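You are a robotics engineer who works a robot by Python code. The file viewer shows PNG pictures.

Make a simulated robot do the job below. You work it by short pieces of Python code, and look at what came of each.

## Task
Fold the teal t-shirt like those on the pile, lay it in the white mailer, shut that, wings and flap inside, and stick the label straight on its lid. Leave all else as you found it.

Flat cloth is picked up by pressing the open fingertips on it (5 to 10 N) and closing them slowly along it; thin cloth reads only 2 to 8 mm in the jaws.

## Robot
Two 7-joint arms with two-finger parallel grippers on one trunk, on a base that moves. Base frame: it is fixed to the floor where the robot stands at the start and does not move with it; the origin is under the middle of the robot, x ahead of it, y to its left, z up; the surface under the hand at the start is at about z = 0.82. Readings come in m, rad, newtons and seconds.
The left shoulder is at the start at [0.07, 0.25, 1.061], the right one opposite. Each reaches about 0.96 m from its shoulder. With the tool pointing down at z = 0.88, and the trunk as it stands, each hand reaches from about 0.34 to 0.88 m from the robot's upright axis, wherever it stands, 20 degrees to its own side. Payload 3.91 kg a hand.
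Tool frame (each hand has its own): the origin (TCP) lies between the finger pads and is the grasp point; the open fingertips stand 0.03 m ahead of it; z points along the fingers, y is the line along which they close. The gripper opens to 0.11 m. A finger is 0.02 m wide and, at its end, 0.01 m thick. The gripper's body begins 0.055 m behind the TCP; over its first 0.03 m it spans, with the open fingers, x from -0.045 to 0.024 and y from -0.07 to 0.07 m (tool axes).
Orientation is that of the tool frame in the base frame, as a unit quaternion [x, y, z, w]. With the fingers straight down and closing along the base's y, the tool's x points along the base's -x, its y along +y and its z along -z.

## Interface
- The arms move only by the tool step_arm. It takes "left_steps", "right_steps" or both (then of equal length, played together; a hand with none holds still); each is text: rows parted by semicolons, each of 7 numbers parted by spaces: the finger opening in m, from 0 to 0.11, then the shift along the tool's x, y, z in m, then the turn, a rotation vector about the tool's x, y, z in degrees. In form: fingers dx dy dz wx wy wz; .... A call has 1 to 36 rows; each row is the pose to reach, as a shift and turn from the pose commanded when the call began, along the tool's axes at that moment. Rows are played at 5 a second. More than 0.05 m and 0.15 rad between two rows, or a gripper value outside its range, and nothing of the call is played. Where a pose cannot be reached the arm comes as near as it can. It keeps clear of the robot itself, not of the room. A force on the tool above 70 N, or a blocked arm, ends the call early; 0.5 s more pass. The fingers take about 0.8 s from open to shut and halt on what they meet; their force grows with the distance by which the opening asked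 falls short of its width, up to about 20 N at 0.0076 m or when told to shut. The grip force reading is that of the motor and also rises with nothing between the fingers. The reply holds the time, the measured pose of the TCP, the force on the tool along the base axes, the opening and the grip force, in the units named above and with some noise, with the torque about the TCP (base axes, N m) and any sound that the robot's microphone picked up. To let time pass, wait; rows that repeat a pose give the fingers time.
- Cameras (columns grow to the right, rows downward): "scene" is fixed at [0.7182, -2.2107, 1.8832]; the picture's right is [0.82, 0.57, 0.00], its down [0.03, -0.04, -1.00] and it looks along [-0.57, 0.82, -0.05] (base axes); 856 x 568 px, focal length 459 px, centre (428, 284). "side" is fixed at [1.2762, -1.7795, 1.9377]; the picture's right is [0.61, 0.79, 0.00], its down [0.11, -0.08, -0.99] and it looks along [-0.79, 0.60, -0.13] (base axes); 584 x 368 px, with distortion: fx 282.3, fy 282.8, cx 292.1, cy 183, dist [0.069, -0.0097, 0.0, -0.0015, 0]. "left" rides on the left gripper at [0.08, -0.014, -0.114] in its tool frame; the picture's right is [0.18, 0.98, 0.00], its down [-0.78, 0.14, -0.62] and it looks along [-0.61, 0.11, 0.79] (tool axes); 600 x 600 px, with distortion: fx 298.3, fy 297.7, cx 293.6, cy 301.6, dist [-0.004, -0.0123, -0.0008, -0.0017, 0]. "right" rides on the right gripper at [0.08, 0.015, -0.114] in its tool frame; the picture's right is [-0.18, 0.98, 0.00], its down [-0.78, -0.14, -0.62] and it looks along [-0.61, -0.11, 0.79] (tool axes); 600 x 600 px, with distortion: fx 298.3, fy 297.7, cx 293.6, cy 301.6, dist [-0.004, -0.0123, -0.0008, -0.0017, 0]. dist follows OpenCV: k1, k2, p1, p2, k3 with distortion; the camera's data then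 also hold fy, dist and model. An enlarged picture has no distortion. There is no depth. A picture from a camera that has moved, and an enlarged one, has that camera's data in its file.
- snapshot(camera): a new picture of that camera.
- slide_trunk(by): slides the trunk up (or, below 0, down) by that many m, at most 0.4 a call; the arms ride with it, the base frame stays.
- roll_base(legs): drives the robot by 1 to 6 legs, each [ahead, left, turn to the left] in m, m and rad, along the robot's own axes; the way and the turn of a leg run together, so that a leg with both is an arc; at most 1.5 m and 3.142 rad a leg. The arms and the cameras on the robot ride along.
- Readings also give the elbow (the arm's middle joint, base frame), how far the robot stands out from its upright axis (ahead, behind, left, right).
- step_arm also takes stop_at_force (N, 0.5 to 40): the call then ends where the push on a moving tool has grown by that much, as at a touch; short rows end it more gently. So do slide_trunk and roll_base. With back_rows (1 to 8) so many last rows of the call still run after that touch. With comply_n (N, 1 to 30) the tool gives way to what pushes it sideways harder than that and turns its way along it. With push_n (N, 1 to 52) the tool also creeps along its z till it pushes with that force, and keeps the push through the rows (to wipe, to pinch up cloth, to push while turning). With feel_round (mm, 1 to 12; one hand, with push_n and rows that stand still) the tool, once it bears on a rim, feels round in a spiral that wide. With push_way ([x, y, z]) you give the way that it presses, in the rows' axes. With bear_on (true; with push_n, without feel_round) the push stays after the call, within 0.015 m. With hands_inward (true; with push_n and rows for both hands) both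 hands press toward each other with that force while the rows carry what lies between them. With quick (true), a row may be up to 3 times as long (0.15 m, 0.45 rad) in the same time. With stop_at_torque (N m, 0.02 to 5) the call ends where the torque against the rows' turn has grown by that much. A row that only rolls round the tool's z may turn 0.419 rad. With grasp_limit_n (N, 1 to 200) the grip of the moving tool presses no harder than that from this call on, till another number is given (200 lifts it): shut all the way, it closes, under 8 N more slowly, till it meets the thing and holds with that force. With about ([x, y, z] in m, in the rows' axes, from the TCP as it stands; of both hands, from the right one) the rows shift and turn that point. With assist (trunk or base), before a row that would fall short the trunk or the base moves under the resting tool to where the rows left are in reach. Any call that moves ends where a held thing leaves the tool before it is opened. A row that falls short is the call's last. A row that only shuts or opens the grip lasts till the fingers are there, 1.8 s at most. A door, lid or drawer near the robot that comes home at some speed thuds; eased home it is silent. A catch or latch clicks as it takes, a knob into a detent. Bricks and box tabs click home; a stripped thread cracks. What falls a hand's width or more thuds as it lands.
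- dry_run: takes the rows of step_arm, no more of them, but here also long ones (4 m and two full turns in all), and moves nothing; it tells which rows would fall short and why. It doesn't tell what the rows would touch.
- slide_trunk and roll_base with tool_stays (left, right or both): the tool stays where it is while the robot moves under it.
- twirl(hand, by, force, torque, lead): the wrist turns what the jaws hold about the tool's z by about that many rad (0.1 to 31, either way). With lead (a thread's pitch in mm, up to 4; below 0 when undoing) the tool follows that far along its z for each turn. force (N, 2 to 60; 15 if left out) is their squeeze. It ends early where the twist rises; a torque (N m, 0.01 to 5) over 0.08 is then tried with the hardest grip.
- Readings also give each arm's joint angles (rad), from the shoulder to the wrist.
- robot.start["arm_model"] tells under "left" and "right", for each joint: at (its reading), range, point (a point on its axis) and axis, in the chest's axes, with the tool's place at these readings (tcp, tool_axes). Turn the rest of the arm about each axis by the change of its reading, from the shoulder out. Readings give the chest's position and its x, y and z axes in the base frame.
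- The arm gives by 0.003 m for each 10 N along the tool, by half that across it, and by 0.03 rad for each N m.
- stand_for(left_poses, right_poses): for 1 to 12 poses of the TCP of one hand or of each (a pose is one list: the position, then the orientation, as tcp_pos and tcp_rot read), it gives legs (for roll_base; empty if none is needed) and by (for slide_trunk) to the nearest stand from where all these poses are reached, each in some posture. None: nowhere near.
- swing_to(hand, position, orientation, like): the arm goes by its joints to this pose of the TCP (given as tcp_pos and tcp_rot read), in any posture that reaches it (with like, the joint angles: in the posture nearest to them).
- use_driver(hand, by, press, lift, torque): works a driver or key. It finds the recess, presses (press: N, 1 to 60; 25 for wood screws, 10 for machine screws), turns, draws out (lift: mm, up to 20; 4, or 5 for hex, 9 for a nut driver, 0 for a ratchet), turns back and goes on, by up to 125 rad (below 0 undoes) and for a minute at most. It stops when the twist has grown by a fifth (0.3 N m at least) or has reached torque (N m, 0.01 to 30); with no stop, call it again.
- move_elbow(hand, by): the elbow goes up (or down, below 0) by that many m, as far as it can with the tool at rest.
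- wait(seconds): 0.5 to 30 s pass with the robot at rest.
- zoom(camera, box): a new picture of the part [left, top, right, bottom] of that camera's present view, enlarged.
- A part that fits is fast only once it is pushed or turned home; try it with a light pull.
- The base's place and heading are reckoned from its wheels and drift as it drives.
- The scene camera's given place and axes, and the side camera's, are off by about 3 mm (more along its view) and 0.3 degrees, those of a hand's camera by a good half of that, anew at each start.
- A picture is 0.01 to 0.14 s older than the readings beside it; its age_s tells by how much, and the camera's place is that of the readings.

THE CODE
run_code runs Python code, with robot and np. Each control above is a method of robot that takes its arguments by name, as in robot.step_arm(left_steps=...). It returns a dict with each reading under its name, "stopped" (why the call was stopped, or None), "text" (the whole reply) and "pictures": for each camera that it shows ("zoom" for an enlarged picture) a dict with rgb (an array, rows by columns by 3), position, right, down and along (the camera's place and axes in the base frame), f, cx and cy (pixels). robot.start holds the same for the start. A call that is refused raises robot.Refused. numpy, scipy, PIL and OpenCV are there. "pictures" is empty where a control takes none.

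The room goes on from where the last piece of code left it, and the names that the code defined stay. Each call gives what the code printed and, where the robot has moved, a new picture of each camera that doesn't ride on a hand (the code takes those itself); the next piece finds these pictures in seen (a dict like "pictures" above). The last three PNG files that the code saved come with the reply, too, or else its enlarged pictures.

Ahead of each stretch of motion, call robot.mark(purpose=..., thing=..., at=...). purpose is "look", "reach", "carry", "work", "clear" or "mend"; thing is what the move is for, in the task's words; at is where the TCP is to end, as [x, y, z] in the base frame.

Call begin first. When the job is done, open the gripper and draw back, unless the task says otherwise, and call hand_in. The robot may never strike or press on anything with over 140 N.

Request:
begin()

```text
The code runs in /workdir/runs/start0.
t: 0.0
left_tcp_pos: [0.5078, 0.3539, 1.0217]
left_tcp_rot: [0.0, 1.0, -0.003, 0.002]
left_force: [0.0, 0.0, 0.0]
left_ft_torque: [0.0, 0.0, 0.0]
left_finger_gap: 0.1101
left_finger_force: 0.2
left_joint angles: [2.114, 1.126, -1.82, 1.934, 1.869, -1.709, 0.801]
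left_elbow: [0.2351, 0.603, 1.1539]
right_tcp_pos: [0.4918, -0.1058, 1.0195]
right_tcp_rot: [0.002, 1.0, -0.003, 0.001]
right_force: [0.0, 0.0, 0.0]
right_ft_torque: [0.0, 0.0, 0.0]
right_finger_gap: 0.1101
right_finger_force: 0.1
right_joint angles: [1.876, 0.606, -1.52, 1.948, -1.26, 1.686, -1.772]
right_elbow: [0.394, -0.461, 1.1639]
trunk travel left (down, up): [-0.496, 0.444]
robot x, y, heading: [-0.0017, -0.004, 0.001]
stands out: [0.56, 0.29, 0.68, 0.53]
chest position: [0.004, 0.0009, 1.0602]
chest axes: [[1.0, 0.0, -0.0036], [0.0, 1.0, -0.0009], [0.0036, 0.0009, 1.0]]
at 0 s; pictures: scene, side
```

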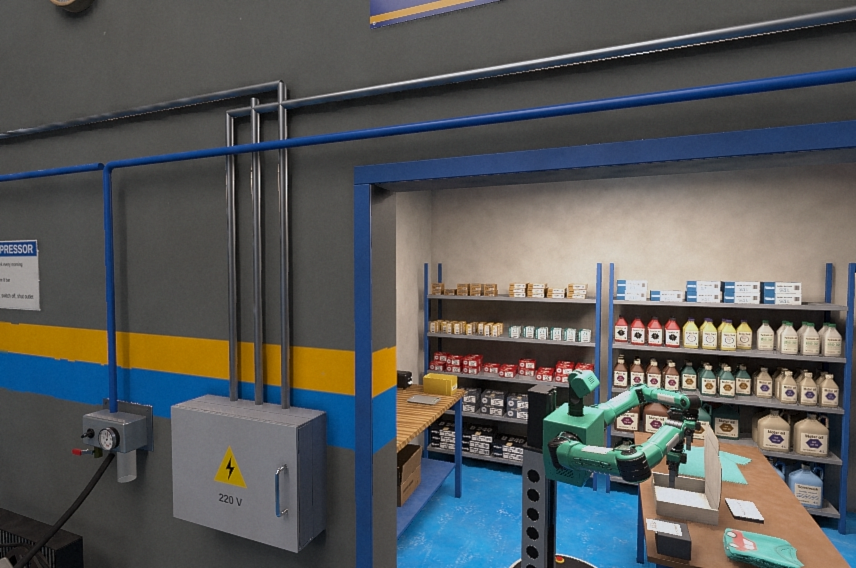

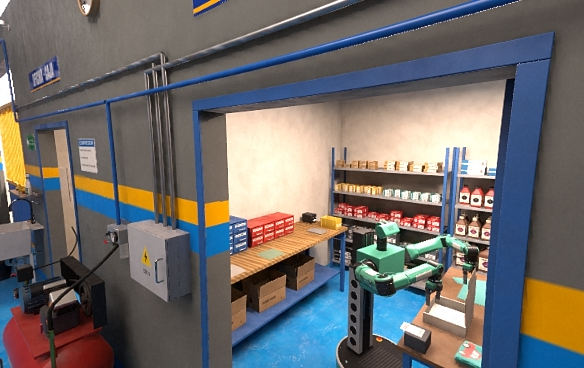

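```python
from PIL import Image
import cv2, json
def save(p,name):
    Image.fromarray(p['rgb']).save(name)
print(robot.start.keys())
print(robot.start['arm_model'])
z=robot.zoom(camera='scene',box=[620,400,856,568]); save(z['pictures']['zoom'],'z1.png')
print({k:v for k,v in z['pictures']['zoom'].items() if k!='rgb'}, z['pictures']['zoom']['rgb'].shape)
L=robot.snapshot(camera='left'); R=robot.snapshot(camera='right')
print(L['text'])
print({k:v for k,v in L['pictures']['left'].items() if k!='rgb'})
save(L['pictures']['left'],'l0.png'); save(R['pictures']['right'],'r0.png')
```

```text
dict_keys(['stopped', 'text', 't', 'left_tcp_pos', 'left_tcp_rot', 'left_force', 'left_ft_torque', 'left_finger_gap', 'left_finger_force', 'left_joint angles', 'left_elbow', 'right_tcp_pos', 'right_tcp_rot', 'right_force', 'right_ft_torque', 'right_finger_gap', 'right_finger_force', 'right_joint angles', 'right_elbow', 'trunk travel left (down, up)', 'robot x, y, heading', 'stands out', 'chest position', 'chest axes', 'pictures', 'arm_model'])
{'left': {'at': [2.11359, 1.12574, -1.8202, 1.9333, 1.86995, -1.70938, 0.80041], 'range': [[-1.15192, 2.96706], [-0.40143, 2.56563], [-2.56563, 2.56563], [0.03491, 2.51327], [-2.86234, 2.86234], [-2.00713, 2.00713], [-3.00197, 3.00197]], 'point': [[0.0662, 0.1735, 0.0007], [0.0662, 0.2491, 0.0008], [0.1104, 0.3574, 0.0277], [0.2308, 0.6017, 0.0954], [0.3254, 0.5315, 0.1189], [0.4986, 0.3528, 0.1561], [0.4992, 0.3526, 0.1011]], 'axis': [[0.0, -1.0, -0.0009], [-0.5196, -0.0007, 0.8544], [-0.3678, -0.9024, -0.2244], [0.3132, 0.107, -0.9436], [-0.6882, 0.7103, -0.1479], [-0.7176, -0.6964, -0.0049], [-0.0104, 0.0037, 0.9999]], 'slides': [False, False, False, False, False, False, False], 'tcp': [0.5006, 0.3521, -0.0339], 'tool_axes': [[-0.9999, 0.0001, -0.0104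], [0.0001, 1.0, -0.0037], [0.0104, -0.0037, -0.9999]]}, 'right': {'at': [1.87571, 0.60563, -1.52001, 1.94849, -1.26013, 1.68686, -1.77081], 'range': [[-1.15192, 2.96706], [-0.40143, 2.56563], [-2.56563, 2.56563], [0.03491, 2.51327], [-2.86234, 2.86234], [-2.00713, 2.00713], [-3.00197, 3.00197]], 'point': [[0.0662, -0.1753, 0.0004], [0.0662, -0.2509, 0.0004], [0.1602, -0.3192, 0.0302], [0.3901, -0.4623, 0.1044], [0.4322, -0.3516, 0.1242], [0.4826, -0.1068, 0.1529], [0.4832, -0.107, 0.0979]], 'axis': [[0.0, -1.0, -0.0009], [0.3036, 0.0008, -0.9528], [0.7833, -0.5695, 0.2491], [-0.3307, -0.0426, 0.9428], [0.2003, 0.9731, 0.1142], [-0.9792, 0.2027, -0.0102], [0.0096, -0.0035, -0.9999]], 'slides': [False, False, False, False, False, False, False], 'tcp': [0.4845, -0.1075, -0.037], 'tool_axes': [[-0.9999, 0.0042, -0.0097], [0.0042, 1.0, -0.0035], [0.0096, -0.0035, -0.9999]]}}
{'position': array([ 0.7182, -2.2107,  1.8832]), 'right': array([0.8222, 0.5692, 0.    ]), 'down': array([ 0.0262, -0.0379, -0.9989]), 'along': array([-0.5686,  0.8213, -0.0461]), 'f': 1550.7, 'cx': -591.0, 'cy': -392.2, 'age_s': 0.113} (568, 856, 3)
taken
{'position': array([0.4281, 0.3395, 1.1356]), 'right': array([-0.1794,  0.9838, -0.0064]), 'down': array([0.7734, 0.145 , 0.617 ]), 'along': array([ 0.6079,  0.1057, -0.7869]), 'f': 298.3, 'cx': 293.6, 'cy': 301.6, 'fy': 297.7, 'dist': array([-0.004 , -0.0123, -0.0008, -0.0017,  0.    ]), 'model': 'radial', 'age_s': 0.045}
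at 0 s; pictures: z1.png, l0.png, r0.png
```

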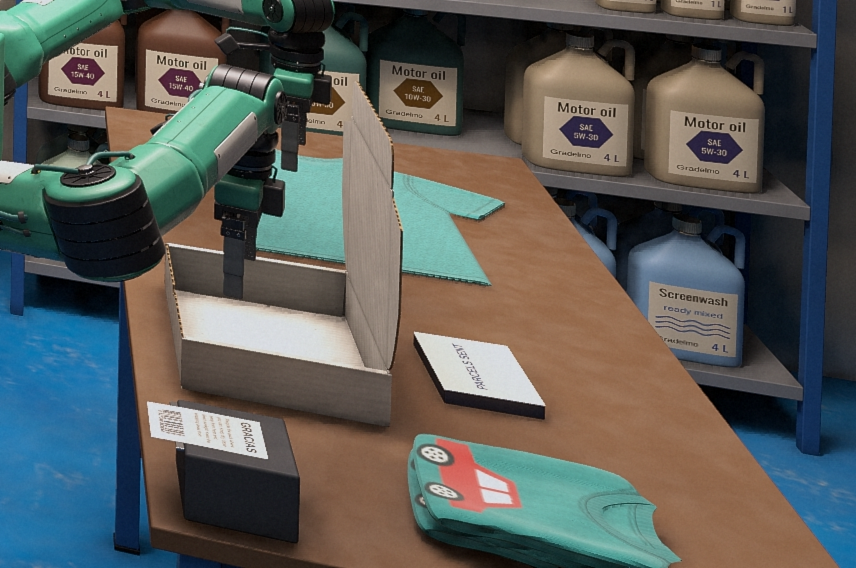

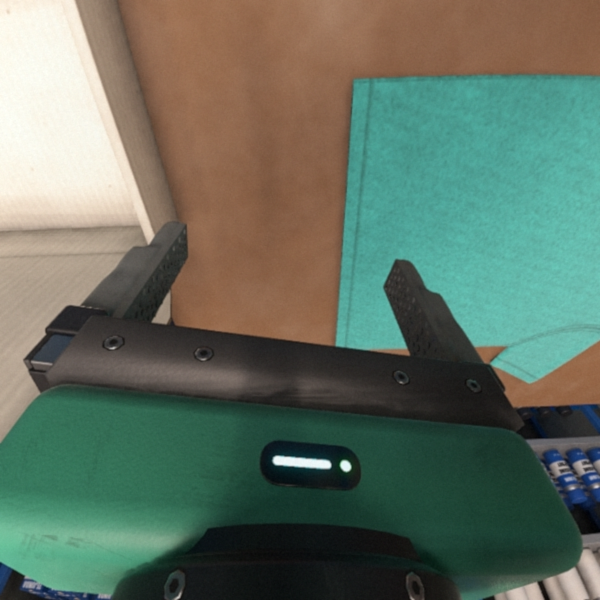

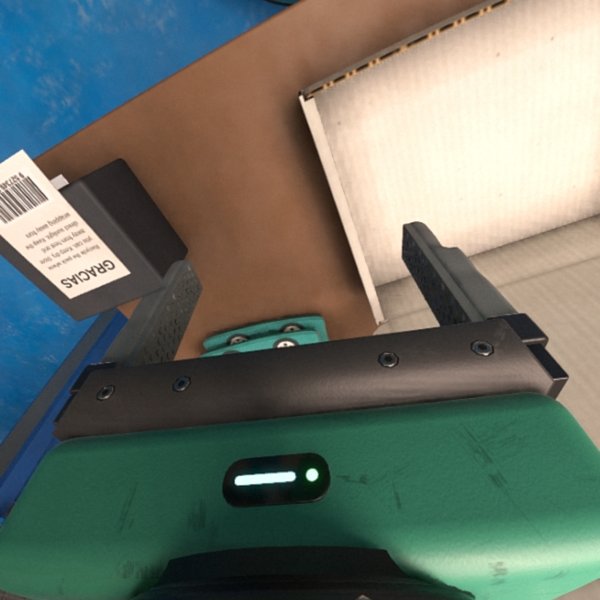

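```python
from scipy.spatial.transform import Rotation as Rot
def zoom(cam,box,name):
    z=robot.zoom(camera=cam,box=box); p=z['pictures']['zoom']; save(p,name); return p
def ray(p,u,v):
    fx=p['f']; fy=p.get('fy',fx)
    if 'dist' in p and p['dist'] is not None:
        K=np.array([[fx,0,p['cx']],[0,fy,p['cy']],[0,0,1.]])
        x,y=cv2.undistortPoints(np.array([[[u,v]]],float),K,np.array(p['dist'],float))[0,0]
    else:
        x=(u-p['cx'])/fx; y=(v-p['cy'])/fy
    d=np.array(p['along'])+x*np.array(p['right'])+y*np.array(p['down'])
    return np.array(p['position'],float),d/np.linalg.norm(d)
def onz(p,u,v,z):
    o,d=ray(p,u,v); return o+d*(z-o[2])/d[2]
def proj(p,P):
    P=np.atleast_2d(np.array(P,float))-p['position']
    c=np.stack([P@p['right'],P@p['down'],P@p['along']],1)
    x=c[:,0]/c[:,2]; y=c[:,1]/c[:,2]
    if 'dist' in p and p['dist'] is not None:
        k1,k2,p1,p2,k3=p['dist']; r2=x*x+y*y; f=1+k1*r2+k2*r2*r2+k3*r2**3
        x,y=x*f+2*p1*x*y+p2*(r2+2*x*x), y*f+p1*(r2+2*y*y)+2*p2*x*y
    return np.stack([p['f']*x+p['cx'],p.get('fy',p['f'])*y+p['cy']],1)
def tri(obs):
    A=np.zeros((3,3));b=np.zeros(3)
    rs=[ray(p,u,v) for p,u,v in obs]
    for o,d in rs:
        M=np.eye(3)-np.outer(d,d);A+=M;b+=M@o
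    X=np.linalg.solve(A,b)
    return X,[float(np.linalg.norm(np.cross(X-o,d))) for o,d in rs]
np.set_printoptions(precision=4,suppress=True,linewidth=160)
L0=L['pictures']['left'];R0=R['pictures']['right']
Z1=z['pictures']['zoom']
Za=zoom('scene',[630,410,770,503],'za.png')
Zb=zoom('side',[390,250,510,368],'zb.png')
Zc=zoom('scene',[636,490,826,568],'zc.png')
print(Zb['rgb'].shape,Zc['rgb'].shape)
```

```text
(372, 584, 3) (568, 856, 3)
at 0 s; pictures: za.png, zb.png, zc.png
```

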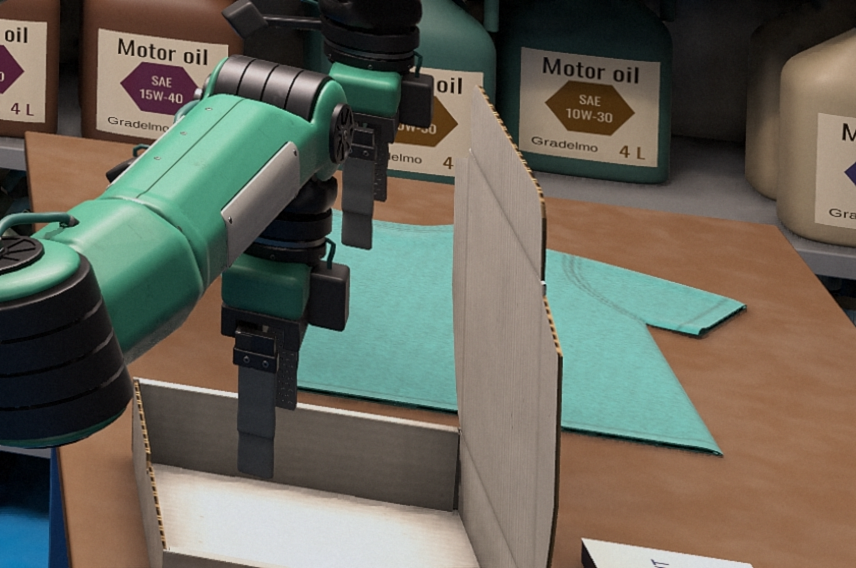

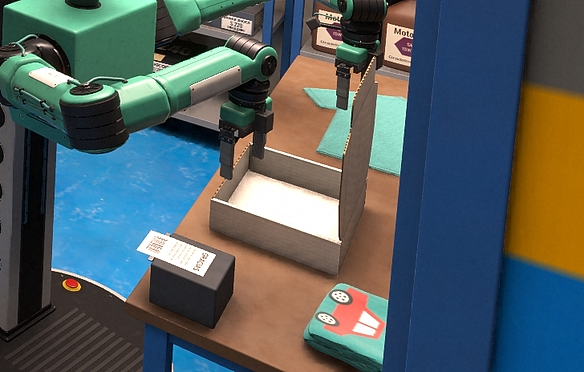

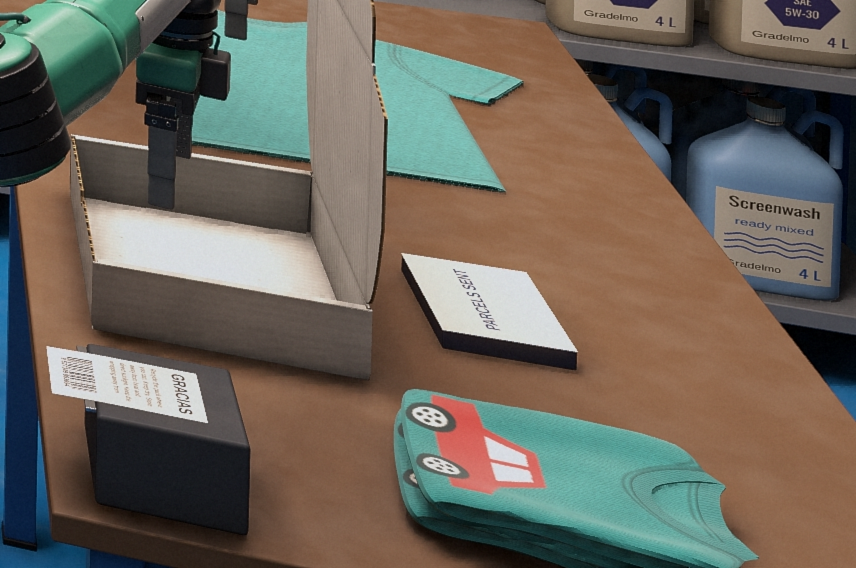

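```python
def ortho(p,z,x0,x1,y0,y1,res=0.002,grid=0.1):
    # image: up = +x, left = +y
    xs=np.arange(x1,x0,-res); ys=np.arange(y1,y0,-res)
    X,Y=np.meshgrid(xs,ys,indexing='ij')
    P=np.stack([X.ravel(),Y.ravel(),np.full(X.size,z)],1)
    uv=proj(p,P); dep=(P-p['position'])@p['along']
    c=(P-p['position']); 
    r=np.hypot(c@p['right'],c@p['down'])/np.maximum(dep,1e-6)
    uv[(dep<0.01)|(r>1.8)]=-10
    im=cv2.remap(p['rgb'],uv[:,0].reshape(X.shape).astype(np.float32),uv[:,1].reshape(X.shape).astype(np.float32),cv2.INTER_LINEAR)
    im=np.ascontiguousarray(im)
    if grid:
        ov=im.copy()
        for x in np.arange(np.ceil(x0/grid)*grid,x1,grid):
            r_=int(round((x1-x)/res)); cv2.line(ov,(0,r_),(im.shape[1],r_),(255,255,0),1); cv2.putText(im,'%.2f'%x,(2,r_-2),0,0.4,(255,255,0),1); cv2.putText(ov,'%.2f'%x,(2,r_-2),0,0.4,(255,255,0),1)
        for y in np.arange(np.ceil(y0/grid)*grid,y1,grid):
            c_=int(round((y1-y)/res)); cv2.line(ov,(c_,0),(c_,im.shape[0]),(255,255,0),1); cv2.putText(im,'%.2f'%y,(c_+2,12),0,0.4,(255,255,0),1); cv2.putText(ov,'%.2f'%y,(c_+2,12),0,0.4,(255,255,0),1)
        im=cv2.addWeighted(im,0.6,ov,0.4,0)
    return im
def sv(im,name): Image.fromarray(im).save(name)
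sv(ortho(Z1,0.82,0.2,1.2,-0.6,1.3,0.0015),'o1.png')
sv(ortho(L0,0.82,0.2,1.2,-0.1,1.3,0.0015),'o2.png')
sv(ortho(R0,0.82,0.2,1.2,-0.7,0.4,0.0015),'o3.png')
```

```text
at 0 s; pictures: o1.png, o2.png, o3.png
```

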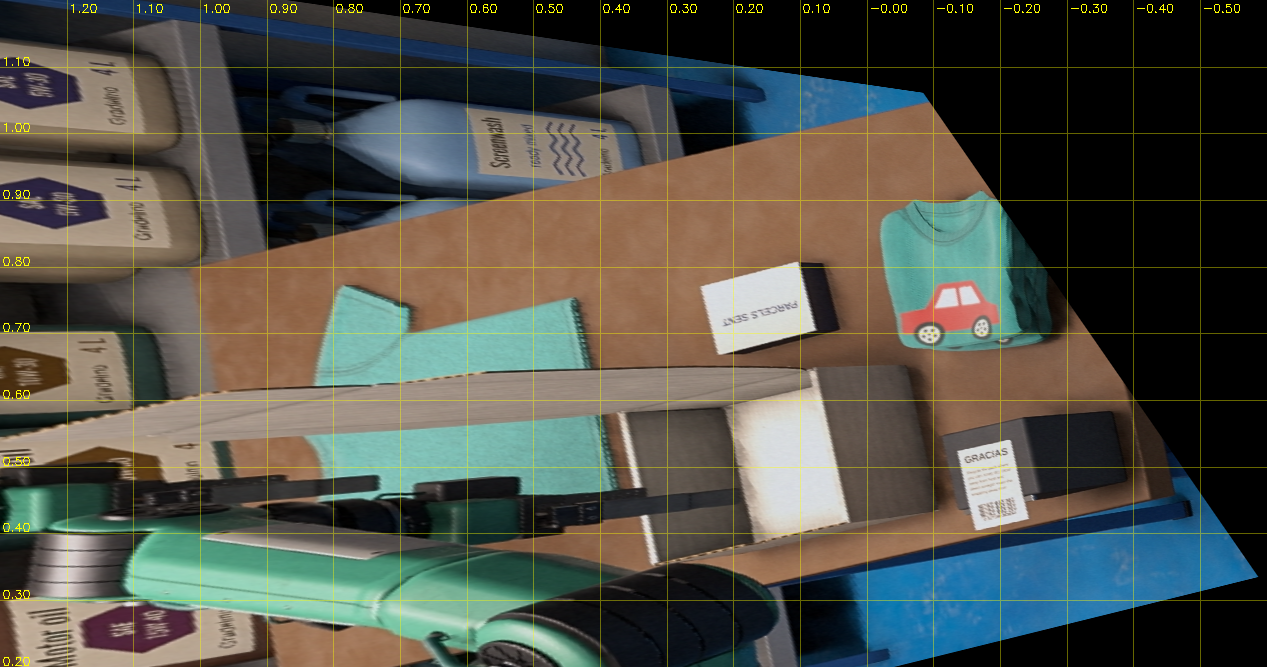

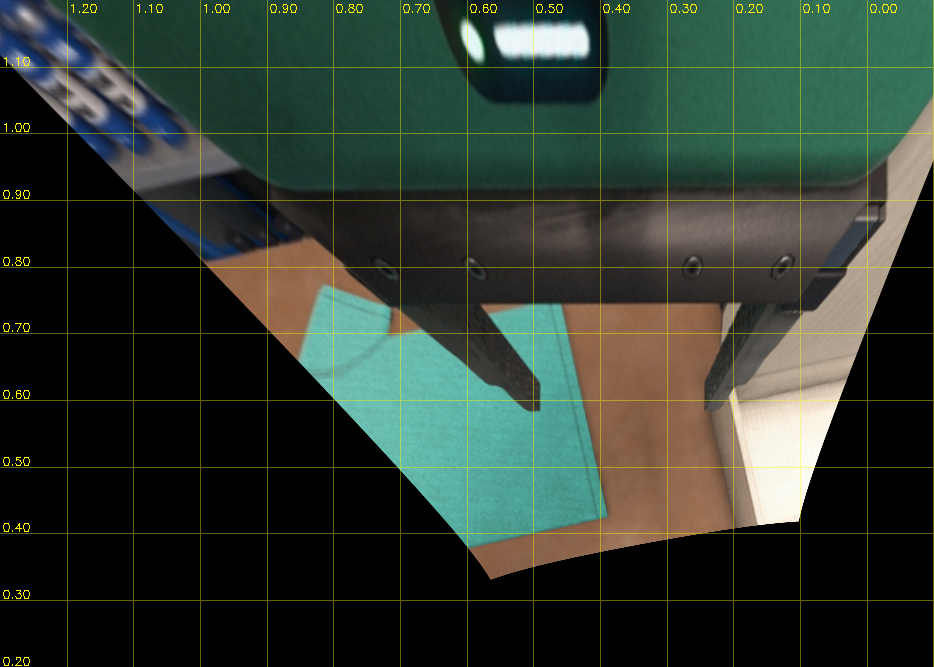

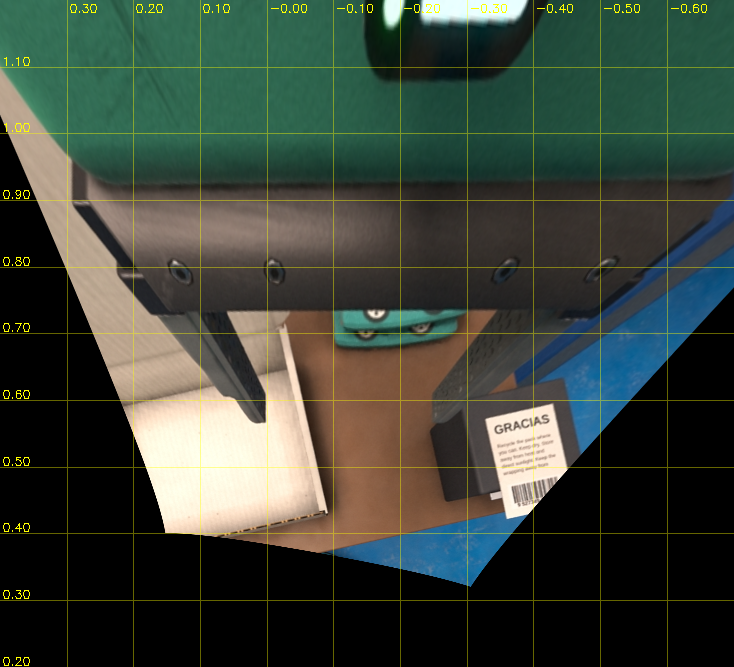

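```python
Zd=zoom('scene',[640,440,783,535],'zd.png')
Ze=zoom('side',[415,255,512,316],'ze.png')
Zf=zoom('scene',[700,505,795,568],'zf.png')
```

```text
at 0 s; pictures: zd.png, ze.png, zf.png
```

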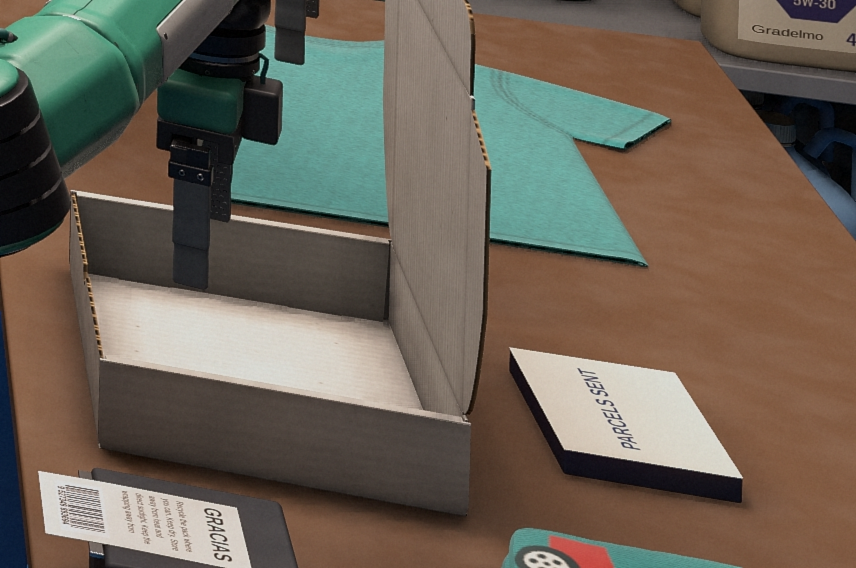

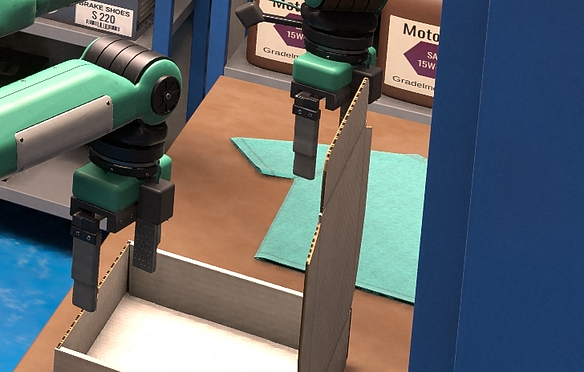

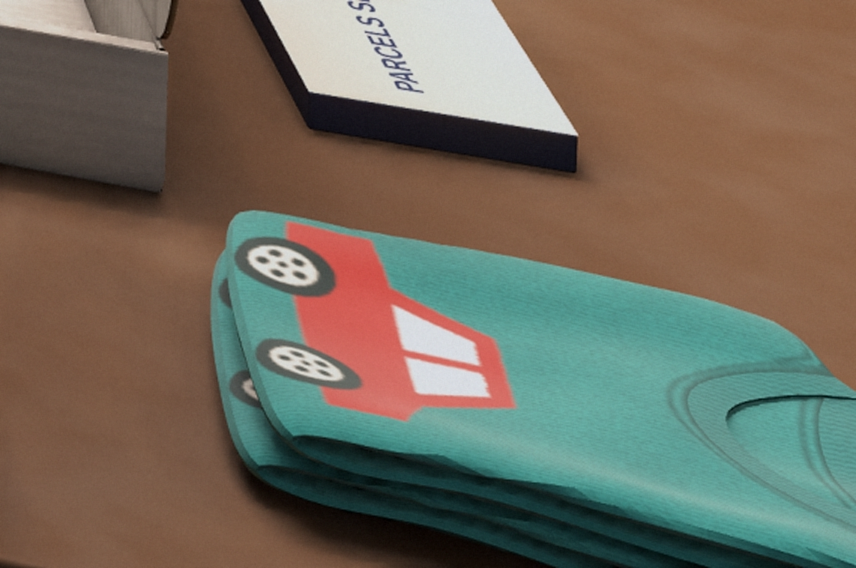

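```python
Zg=zoom('side',[400,295,497,356],'zg.png')
Zh=zoom('left',[0,0,300,400],'zh.png')
Zi=zoom('right',[280,0,600,380],'zi.png')
```

```text
at 0 s; pictures: zg.png, zh.png, zi.png
```

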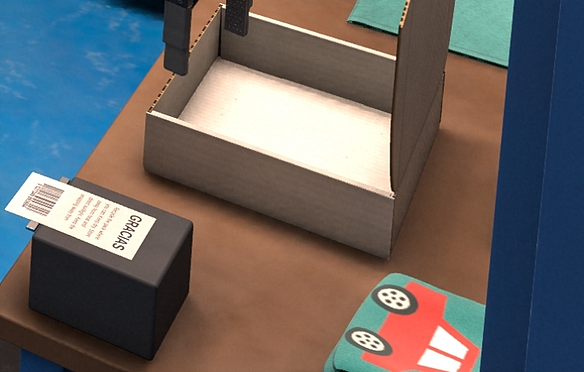

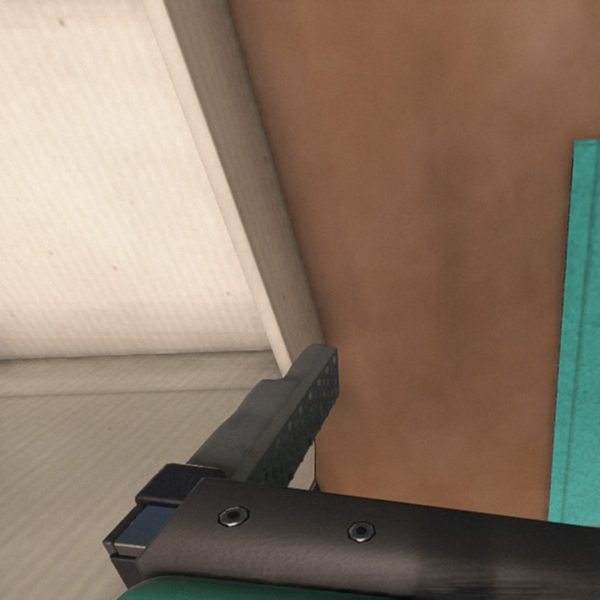

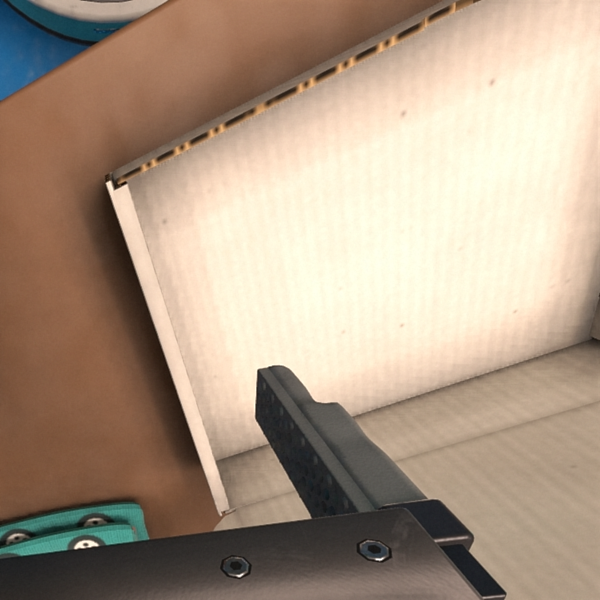

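```python
pts={
'FRt':[(Zd,100,359),(Zg,147,112),(Zi,108,180)],
'BRt':[(Zd,470,420),(Zg,394,196),(Zi,223,514)],
'FLt':[(Zd,73,191),(Zg,221,5),(Ze,131,243)],
'FRb':[(Zd,99,447),(Zg,144,169)],
'BRb':[(Zd,468,514),(Zg,389,259)],
'flapL':[(Za,478,85),(Ze,366,78)],
'lidR':[(Za,545,284),(Ze,322,215)],
'wingRtop':[(Za,561,355),(Ze,306,262)],
'labFL':[(Zd,38,471),(Zg,34,174),],
'labBL':[(Zc,196,373),(Zg,156,219),(R0,130,272)],
'labBR':[(Zc,207,423),(Zg,131,260),(R0,70,299)],
'labFL2':[(Zc,47,346),(Zg,34,174),(R0,23,150)],
'labFR':[(Zc,52,396),(Zg,5,209)],
'hemNear':[(L0,354,80),(Ze,255,258)],
'hemFar':[(L0,336,347),(Za,722,455)],
'slvFar1':[(L0,529,383),(Za,746,307)],
'slvFar2':[(L0,491,363),(Za,700,335)],
'wheel1':[(Zf,284,266),(Zg,391,299)],
'wheel2':[(Zf,308,362),(Zg,369,342),(R0,286,344)],
}
P={}
for k,o in pts.items():
    P[k],e=tri(o); print(k,P[k],np.round(e,4))
```

```text
FRt [ 0.4286 -0.0892  0.8801] [0.0062 0.0053 0.0018]
BRt [ 0.6498 -0.0389  0.8833] [0.0065 0.0058 0.0022]
FLt [0.3722 0.1785 0.8864] [0.0069 0.0041 0.0031]
FRb [ 0.4325 -0.0966  0.8207] [0.0055 0.0055]
BRb [ 0.6519 -0.0511  0.8235] [0.0057 0.0057]
flapL [0.5957 0.1907 1.161 ] [0.0056 0.0056]
lidR [ 0.6481 -0.0374  1.1043] [0.0056 0.0056]
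wingRtop [ 0.6596 -0.0964  1.0816] [0.0058 0.0058]
labFL [ 0.4241 -0.2942  0.8916] [0.004 0.004]
labBL [ 0.5344 -0.271   0.894 ] [0.0048 0.0047 0.001 ]
labBR [ 0.5515 -0.347   0.8952] [0.0049 0.0048 0.0001]
labFL2 [ 0.4235 -0.2956  0.8926] [0.0047 0.0036 0.0028]
labFR [ 0.4401 -0.3685  0.8917] [0.0061 0.0061]
hemNear [0.4252 0.3887 0.8231] [0.001 0.001]
hemFar [0.7561 0.4649 0.8095] [0.001 0.001]
slvFar1 [0.7763 0.8193 0.8107] [0.0053 0.0053]
slvFar2 [0.7424 0.7243 0.8099] [0.0037 0.0037]
wheel1 [ 0.6985 -0.1679  0.8623] [0.0055 0.0055]
wheel2 [ 0.7036 -0.1698  0.827 ] [0.0092 0.0194 0.0181]
at 0 s; pictures: none, as the robot has not moved
```

```python
TH=np.radians(12.8)
U=np.array([np.cos(TH),np.sin(TH),0]);V=np.array([-np.sin(TH),np.cos(TH),0]);Zv=np.array([0,0,1.])
def T2B(u,v,z): return u*U+v*V+z*Zv
def B2T(p): p=np.array(p); return np.array([p@U,p@V,p[2]])
def orthoT(p,z,x0,x1,y0,y1,res=0.001,grid=0.05):
    q=dict(p); 
    for k in ['position','right','down','along']: q[k]=B2T(p[k])
    return ortho(q,z,x0,x1,y0,y1,res,grid)
for k in P: print(k,B2T(P[k]))
sv(np.hstack([orthoT(Zf,0.858,0.55,0.95,-0.55,-0.2,0.0007),orthoT(Zg,0.858,0.55,0.95,-0.55,-0.2,0.0007)]),'o1.png')
sv(np.hstack([orthoT(Za,0.822,0.35,1.0,0.2,0.8,0.001),orthoT(Ze,0.822,0.35,1.0,0.2,0.8,0.001)]),'o2.png')
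sv(orthoT(L0,0.822,0.35,1.0,0.0,0.8,0.001),'o3.png')
```

```text
FRt [ 0.3982 -0.1819  0.8801]
BRt [ 0.625  -0.1819  0.8833]
FLt [0.4025 0.0916 0.8864]
FRb [ 0.4004 -0.19    0.8207]
BRb [ 0.6243 -0.1942  0.8235]
flapL [0.6231 0.054  1.161 ]
lidR [ 0.6237 -0.18    1.1043]
wingRtop [ 0.6218 -0.2402  1.0816]
labFL [ 0.3484 -0.3808  0.8916]
labBL [ 0.4611 -0.3827  0.894 ]
labBR [ 0.4609 -0.4605  0.8952]
labFL2 [ 0.3474 -0.3821  0.8926]
labFR [ 0.3475 -0.4568  0.8917]
hemNear [0.5008 0.2849 0.8231]
hemFar [0.8403 0.2858 0.8095]
slvFar1 [0.9386 0.627  0.8107]
slvFar2 [0.8844 0.5418 0.8099]
wheel1 [ 0.6439 -0.3184  0.8623]
wheel2 [ 0.6485 -0.3215  0.827 ]
at 0 s; pictures: o1.png, o2.png, o3.png
```

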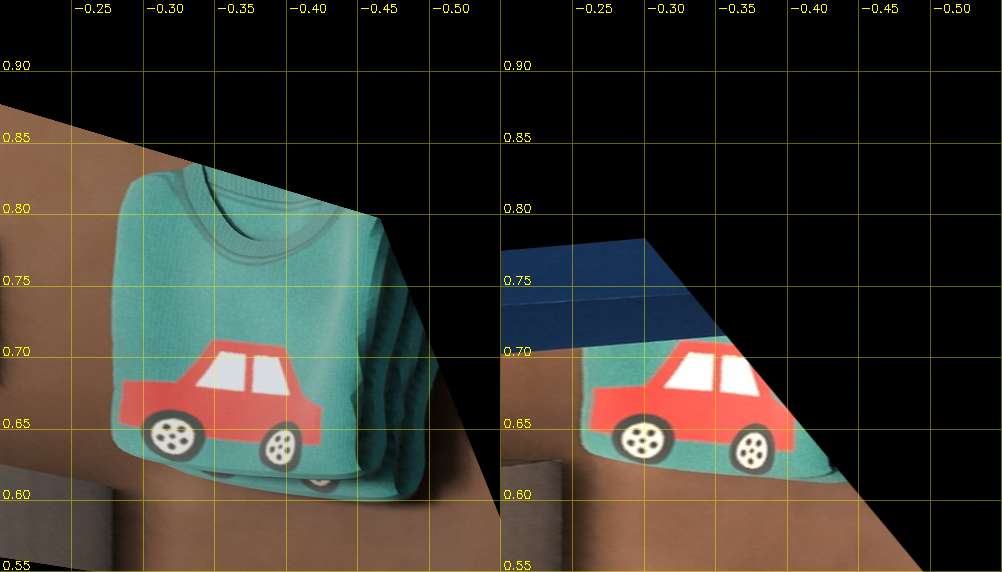

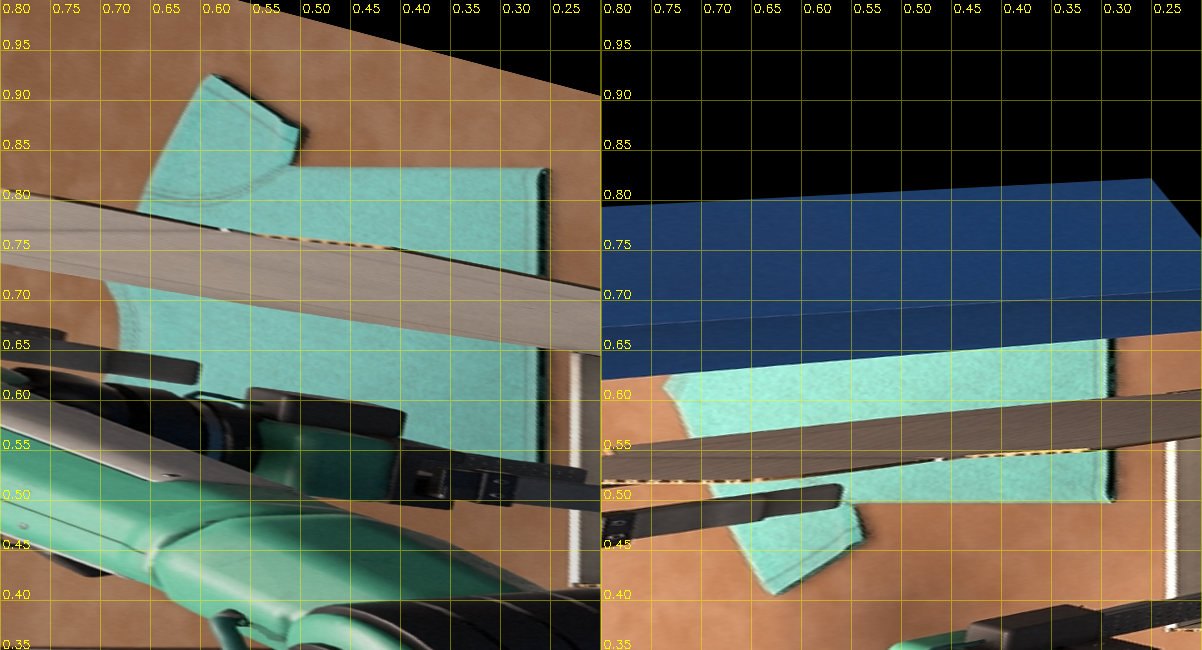

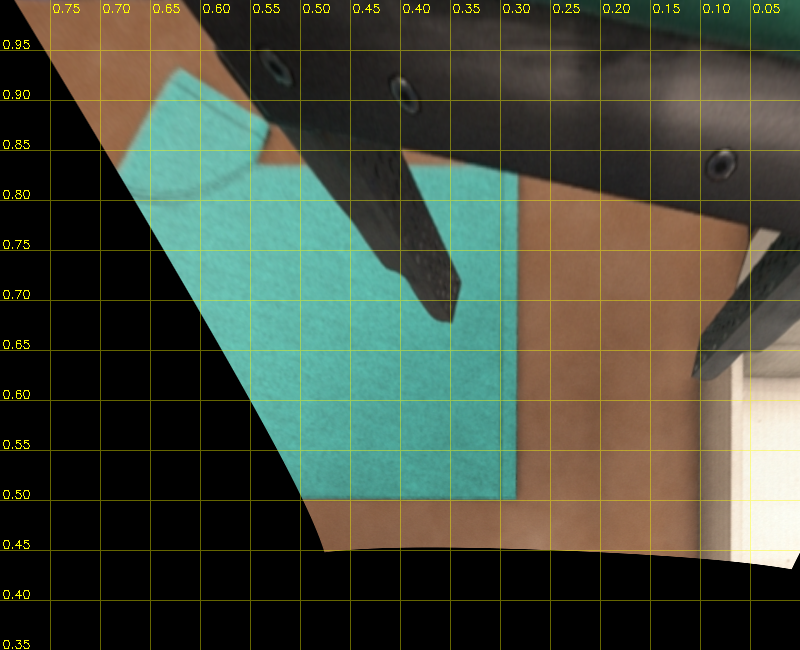

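```python
S0=robot.start['pictures']['scene']; D0=robot.start['pictures']['side']
for n,uv in dict(shelfR=(843,534),shelfM=(606,492),shelfM2=(595,490),tleg=(639,563),bench=(458,497)).items():
    print(n,B2T(onz(S0,*uv,0)))
print('table corners',B2T(onz(Z1,105,107,0.82)),B2T(onz(Z1,522,160,0.82)),B2T(onz(Z1,150,527,0.82)),B2T(onz(Ze,221,76,0.82)))
st=dict(robot.start)
Rdown=Rot.from_matrix(np.array([[-1,0,0],[0,1,0],[0,0,-1.]]).T)
def RT(yaw=0,pitch=0,roll=0,th=None):
    # yaw about up; pitch>0: fingers point forward(+u); roll>0: fingers point left(+v); applied in table frame after yaw
    th=TH if th is None else th
    return Rot.from_euler('z',th)*Rot.from_euler('x',roll,degrees=True)*Rot.from_euler('y',-pitch,degrees=True)*Rot.from_euler('z',yaw,degrees=True)*Rdown
def pose(h,s=None):
    s=s or st
    return np.array(s[h+'_tcp_pos']),Rot.from_quat(s[h+'_tcp_rot'])
def rowstr(p0,R0_,wps):
    out=[]
    for p,R_,g in wps:
        d=R0_.inv().apply(np.array(p)-p0); w=np.degrees((R0_.inv()*R_).as_rotvec())
        out.append('%.4f %.5f %.5f %.5f %.3f %.3f %.3f'%(g,*d,*w))
    return '; '.join(out)
# dry run as if robot stood at (su,sv) in table frame, facing the table
def virt(su,sv_,u,v,z,yaw,pitch=0,roll=0):
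    return np.array([u-su,v-sv_,z]),RT(yaw,pitch,roll,th=0),0.04
for su,sv_ in [(0.04,0.53)]:
  for ry in (90,-90):
    lw=[virt(su,sv_,*a) for a in [(0.89,0.612,0.95,-90),(0.89,0.612,0.85,-90),(0.63,0.612,0.86,-90),(0.45,0.612,0.85,-90),(0.71,0.612,0.86,-90)]]
    rw=[virt(su,sv_,*a) for a in [(0.81,0.30,0.95,ry),(0.81,0.30,0.85,ry),(0.71,0.30,0.86,ry),(0.53,0.30,0.85,ry),(0.62,0.30,0.86,ry)]]
    r=robot.dry_run(left_steps=rowstr(*pose('left'),lw),right_steps=rowstr(*pose('right'),rw))
    print(ry,r)
```

```text
shelfR [1.7298 1.6419 0.    ]
shelfM [0.1933 1.6548 0.    ]
shelfM2 [0.1081 1.6565 0.    ]
tleg [0.3973 0.7741 0.    ]
bench [-0.9113  1.124   0.    ]
table corners [0.3536 0.8096 0.82  ] [1.0032 0.8056 0.82  ] [ 0.3456 -0.5162  0.82  ] [0.3488 0.8535 0.82  ]
90 {'stopped': None, 'text': 'left hand would fall short: row 1, 2 (row 1: the arm is stretched; short by 0.035 m and 0.122 rad; another posture of the arm reaches the last pose; with assist the robot looks for a place from which the rows are in reach)\nright hand would fall short: row 1, 2, 3, 4, 5 (row 1: joint 7 at its end (1 is at the shoulder); short by 0.148 m and 0.75 rad; another posture of the arm reaches the last pose; with assist the robot looks for a place from which the rows are in reach)', 'left hand would fall short': 'row 1, 2 (row 1: the arm is stretched; short by 0.035 m and 0.122 rad; another posture of the arm reaches the last pose; with assist the robot looks for a place from which the rows are in reach)', 'right hand would fall short': 'row 1, 2, 3, 4, 5 (row 1: joint 7 at its end (1 is at the shoulder); short by 0.148 m and 0.75 rad; another posture of the arm reaches the last pose; with assist the robot looks for a place from which the rows are in reach)', 'pictures': {}}
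-90 {'stopped': None, 'text': 'left hand would fall short: row 1, 2 (row 1: the arm is stretched; short by 0.035 m and 0.122 rad; another posture of the arm reaches the last pose; with assist the robot looks for a place from which the rows are in reach)', 'left hand would fall short': 'row 1, 2 (row 1: the arm is stretched; short by 0.035 m and 0.122 rad; another posture of the arm reaches the last pose; with assist the robot looks for a place from which the rows are in reach)', 'pictures': {}}
at 0 s; pictures: scene, side
```

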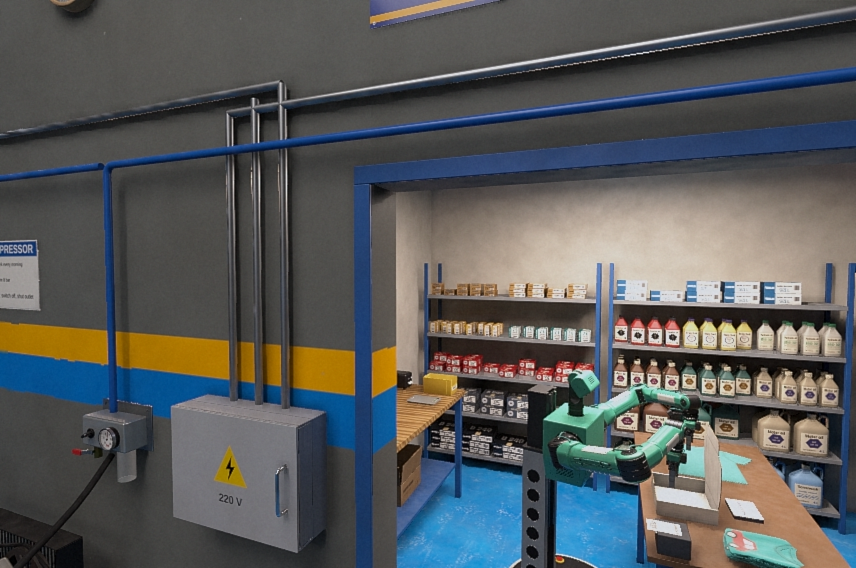

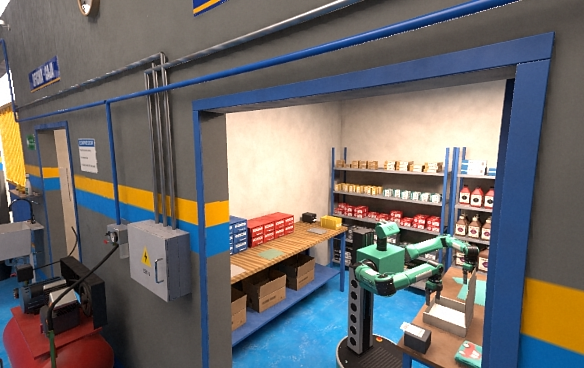

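```python
AM=robot.start['arm_model']
def fk(h,q):
    m=AM[h]; Rm=np.eye(3); t=np.zeros(3); pts=[];axs=[]
    for i in range(7):
        p=np.array(m['point'][i]); a=np.array(m['axis'][i]); a=a/np.linalg.norm(a)
        pts.append(Rm@p+t); axs.append(Rm@a)
        Ri=Rot.from_rotvec(a*(q[i]-m['at'][i])).as_matrix()
        t=Rm@(p-Ri@p)+t; Rm=Rm@Ri
    return Rm@np.array(m['tcp'])+t, Rot.from_matrix(Rm@np.array(m['tool_axes']).T), np.array(pts),np.array(axs)
def ik(h,p,R_,q0,it=60):
    q=np.array(q0,float); lo,hi=np.array(AM[h]['range']).T
    for _ in range(it):
        pc,Rc,pts,axs=fk(h,q)
        e=np.r_[p-pc,0.3*(R_*Rc.inv()).as_rotvec()]
        if np.linalg.norm(e)<2e-4: break
        J=np.vstack([np.cross(axs,pc-pts).T,0.3*axs.T])
        dq=J.T@np.linalg.solve(J@J.T+1e-4*np.eye(6),e)
        q=np.clip(q+dq*min(1,0.2/np.abs(dq).max()),lo+0.02,hi-0.02)
    return q,np.linalg.norm(e),pts
m=AM['left']; p=np.array(m['point']); print(np.linalg.norm(p[3]-p[1]),np.linalg.norm(p[5]-p[3]),np.linalg.norm(p[5]-m['tcp']))
for su,sv_ in [(0.10,0.50),(0.12,0.50),(0.12,0.45)]:
    ry=-90
    lw=[virt(su,sv_,*a) for a in [(0.895,0.612,0.92,-90),(0.895,0.612,0.85,-90),(0.76,0.612,0.97,-90),(0.63,0.612,0.86,-90),(0.445,0.612,0.92,-90),(0.445,0.612,0.85,-90),(0.71,0.612,0.86,-90)]]
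    rw=[virt(su,sv_,*a) for a in [(0.81,0.30,0.92,ry),(0.81,0.30,0.85,ry),(0.76,0.30,0.89,ry),(0.71,0.30,0.86,ry),(0.53,0.30,0.92,ry),(0.53,0.30,0.85,ry),(0.62,0.30,0.86,ry)]]
    r=robot.dry_run(left_steps=rowstr(*pose('left'),lw),right_steps=rowstr(*pose('right'),rw))
    print(su,sv_,r['text'])
    for h,w in (('left',lw),('right',rw)):
        q=AM[h]['at']
        for p_,R_,g in w:
            q,e,pts=ik(h,p_-np.array([0.004,0.001,1.06]),R_,q); print(h,q.round(2),round(e,4),'elbow',pts[3]+[su,sv_,1.06])
```

```text
0.4004610842516411 0.37061103599326345 0.19001181542209422
0.1 0.5 every row is in reach
left [ 1.69  0.13 -1.75  0.68  1.78 -1.57 -1.04] 0.0 elbow [0.5625 0.7826 1.1078]
left [ 1.61  0.14 -1.78  0.69  1.75 -1.47 -1.03] 0.0001 elbow [0.5649 0.7844 1.0725]
left [ 1.84  0.44 -1.73  1.41  1.82 -1.57 -0.62] 0.0 elbow [0.5245 0.9004 1.1561]
left [ 1.75  0.59 -1.82  1.9   1.67 -1.38 -0.28] 0.0 elbow [0.5051 0.9547 1.118 ]
left [ 1.9   0.65 -1.72  2.42  1.78 -1.41  0.16] 0.0001 elbow [0.4796 0.9754 1.1653]
left [ 1.78  0.63 -1.85  2.43  1.56 -1.34  0.21] 0.0 elbow [0.4956 0.9676 1.1249]
left [ 1.73  0.51 -1.83  1.63  1.71 -1.39 -0.48] 0.0001 elbow [0.5214 0.9259 1.1149]
right [ 1.74  0.52 -1.73  1.27 -1.41  1.54 -0.84] 0.0 elbow [0.518  0.066  1.1166]
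right [ 1.65  0.52 -1.76  1.28 -1.46  1.44 -0.83] 0.0 elbow [0.5215 0.0658 1.0843]
right [ 1.72  0.62 -1.75  1.5  -1.44  1.49 -0.71] 0.0001 elbow [0.4999 0.0326 1.1072]
right [ 1.7   0.7  -1.78  1.69 -1.49  1.44 -0.6 ] 0.0 elbow [0.483  0.0068 1.097 ]
right [ 1.84  0.91 -1.73  2.26 -1.4   1.51 -0.24] 0.0 elbow [ 0.4181 -0.055   1.1274]
right [ 1.72  0.9  -1.81  2.27 -1.57  1.42 -0.22] 0.0 elbow [ 0.4262 -0.0534  1.0961]
right [ 1.72  0.82 -1.79  1.99 -1.52  1.43 -0.41] 0.0 elbow [ 0.4515 -0.0291  1.1008]
0.12 0.5 every row is in reach
left [ 1.71  0.2  -1.75  0.84  1.78 -1.55 -0.95] 0.0 elbow [0.5785 0.8102 1.1134]
left [ 1.62  0.2  -1.78  0.85  1.74 -1.46 -0.94] 0.0001 elbow [0.5814 0.8113 1.0784]
left [ 1.84  0.47 -1.73  1.49  1.82 -1.56 -0.57] 0.0 elbow [0.5391 0.9115 1.1581]
left [ 1.75  0.6  -1.82  1.97  1.66 -1.38 -0.24] 0.0 elbow [0.5217 0.9598 1.1194]
left [ 1.9   0.64 -1.71  2.47  1.79 -1.4   0.22] 0.0001 elbow [0.501  0.9721 1.1682]
left [ 1.78  0.61 -1.85  2.48  1.55 -1.34  0.27] 0.0 elbow [0.5183 0.9631 1.126 ]
left [ 1.74  0.53 -1.83  1.7   1.7  -1.38 -0.43] 0.0001 elbow [0.5369 0.9339 1.1176]
right [ 1.74  0.56 -1.73  1.36 -1.41  1.54 -0.79] 0.0 elbow [0.53   0.052  1.1186]
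right [ 1.65  0.56 -1.77  1.37 -1.47  1.44 -0.78] 0.0 elbow [0.5338 0.0519 1.0867]
right [ 1.73  0.65 -1.75  1.57 -1.45  1.49 -0.67] 0.0 elbow [0.5122 0.0215 1.1087]
right [ 1.7   0.73 -1.78  1.76 -1.49  1.44 -0.56] 0.0 elbow [ 0.4957 -0.0022  1.0983]
right [ 1.85  0.93 -1.72  2.32 -1.4   1.51 -0.2 ] 0.0 elbow [ 0.4328 -0.0592  1.1282]
right [ 1.73  0.92 -1.82  2.32 -1.58  1.42 -0.18] 0.0 elbow [ 0.4415 -0.0574  1.0963]
right [ 1.73  0.84 -1.8   2.06 -1.52  1.43 -0.37] 0.0 elbow [ 0.4651 -0.0354  1.1015]
0.12 0.45 left hand would fall short: row 5, 6 (row 5: joint 4 at its end (1 is at the shoulder); short by 0.005 m and 0.0 rad; another posture of the arm reaches the last pose; with assist the robot looks for a place from which the rows are in reach)
left [ 1.72  0.3  -1.76  0.89  1.77 -1.55 -0.99] 0.0 elbow [0.5707 0.7974 1.1147]
left [ 1.63  0.3  -1.79  0.9   1.74 -1.45 -0.98] 0.0001 elbow [0.5737 0.7984 1.0803]
left [ 1.85  0.57 -1.74  1.52  1.81 -1.57 -0.63] 0.0 elbow [0.5209 0.8975 1.1558]
left [ 1.76  0.73 -1.83  2.01  1.65 -1.39 -0.32] 0.0 elbow [0.4929 0.9506 1.1157]
left [ 1.92  0.82 -1.74  2.49  1.79 -1.43  0.1 ] 0.0148 elbow [0.4566 0.9785 1.1565]
left [ 1.78  0.8  -1.87  2.49  1.53 -1.37  0.14] 0.0204 elbow [0.4734 0.9725 1.1164]
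left [ 1.74  0.64 -1.84  1.74  1.69 -1.39 -0.5 ] 0.0 elbow [0.5147 0.9218 1.1145]
right [ 1.74  0.47 -1.73  1.34 -1.4   1.53 -0.72] 0.0 elbow [0.5464 0.0349 1.1215]
right [ 1.66  0.47 -1.77  1.34 -1.46  1.43 -0.71] 0.0 elbow [0.5505 0.035  1.0885]
right [ 1.73  0.55 -1.76  1.55 -1.43  1.48 -0.6 ] 0.0001 elbow [0.5327 0.005  1.1123]
right [ 1.71  0.62 -1.78  1.73 -1.48  1.42 -0.48] 0.0 elbow [ 0.5205 -0.0175  1.1023]
right [ 1.85  0.78 -1.72  2.28 -1.39  1.48 -0.09] 0.0 elbow [ 0.475  -0.0668  1.1401]
right [ 1.73  0.76 -1.82  2.29 -1.57  1.39 -0.06] 0.0001 elbow [ 0.4853 -0.0636  1.1048]
right [ 1.73  0.71 -1.8   2.03 -1.51  1.41 -0.27] 0.0 elbow [ 0.4982 -0.0474  1.1082]
at 0 s; pictures: scene, side
```

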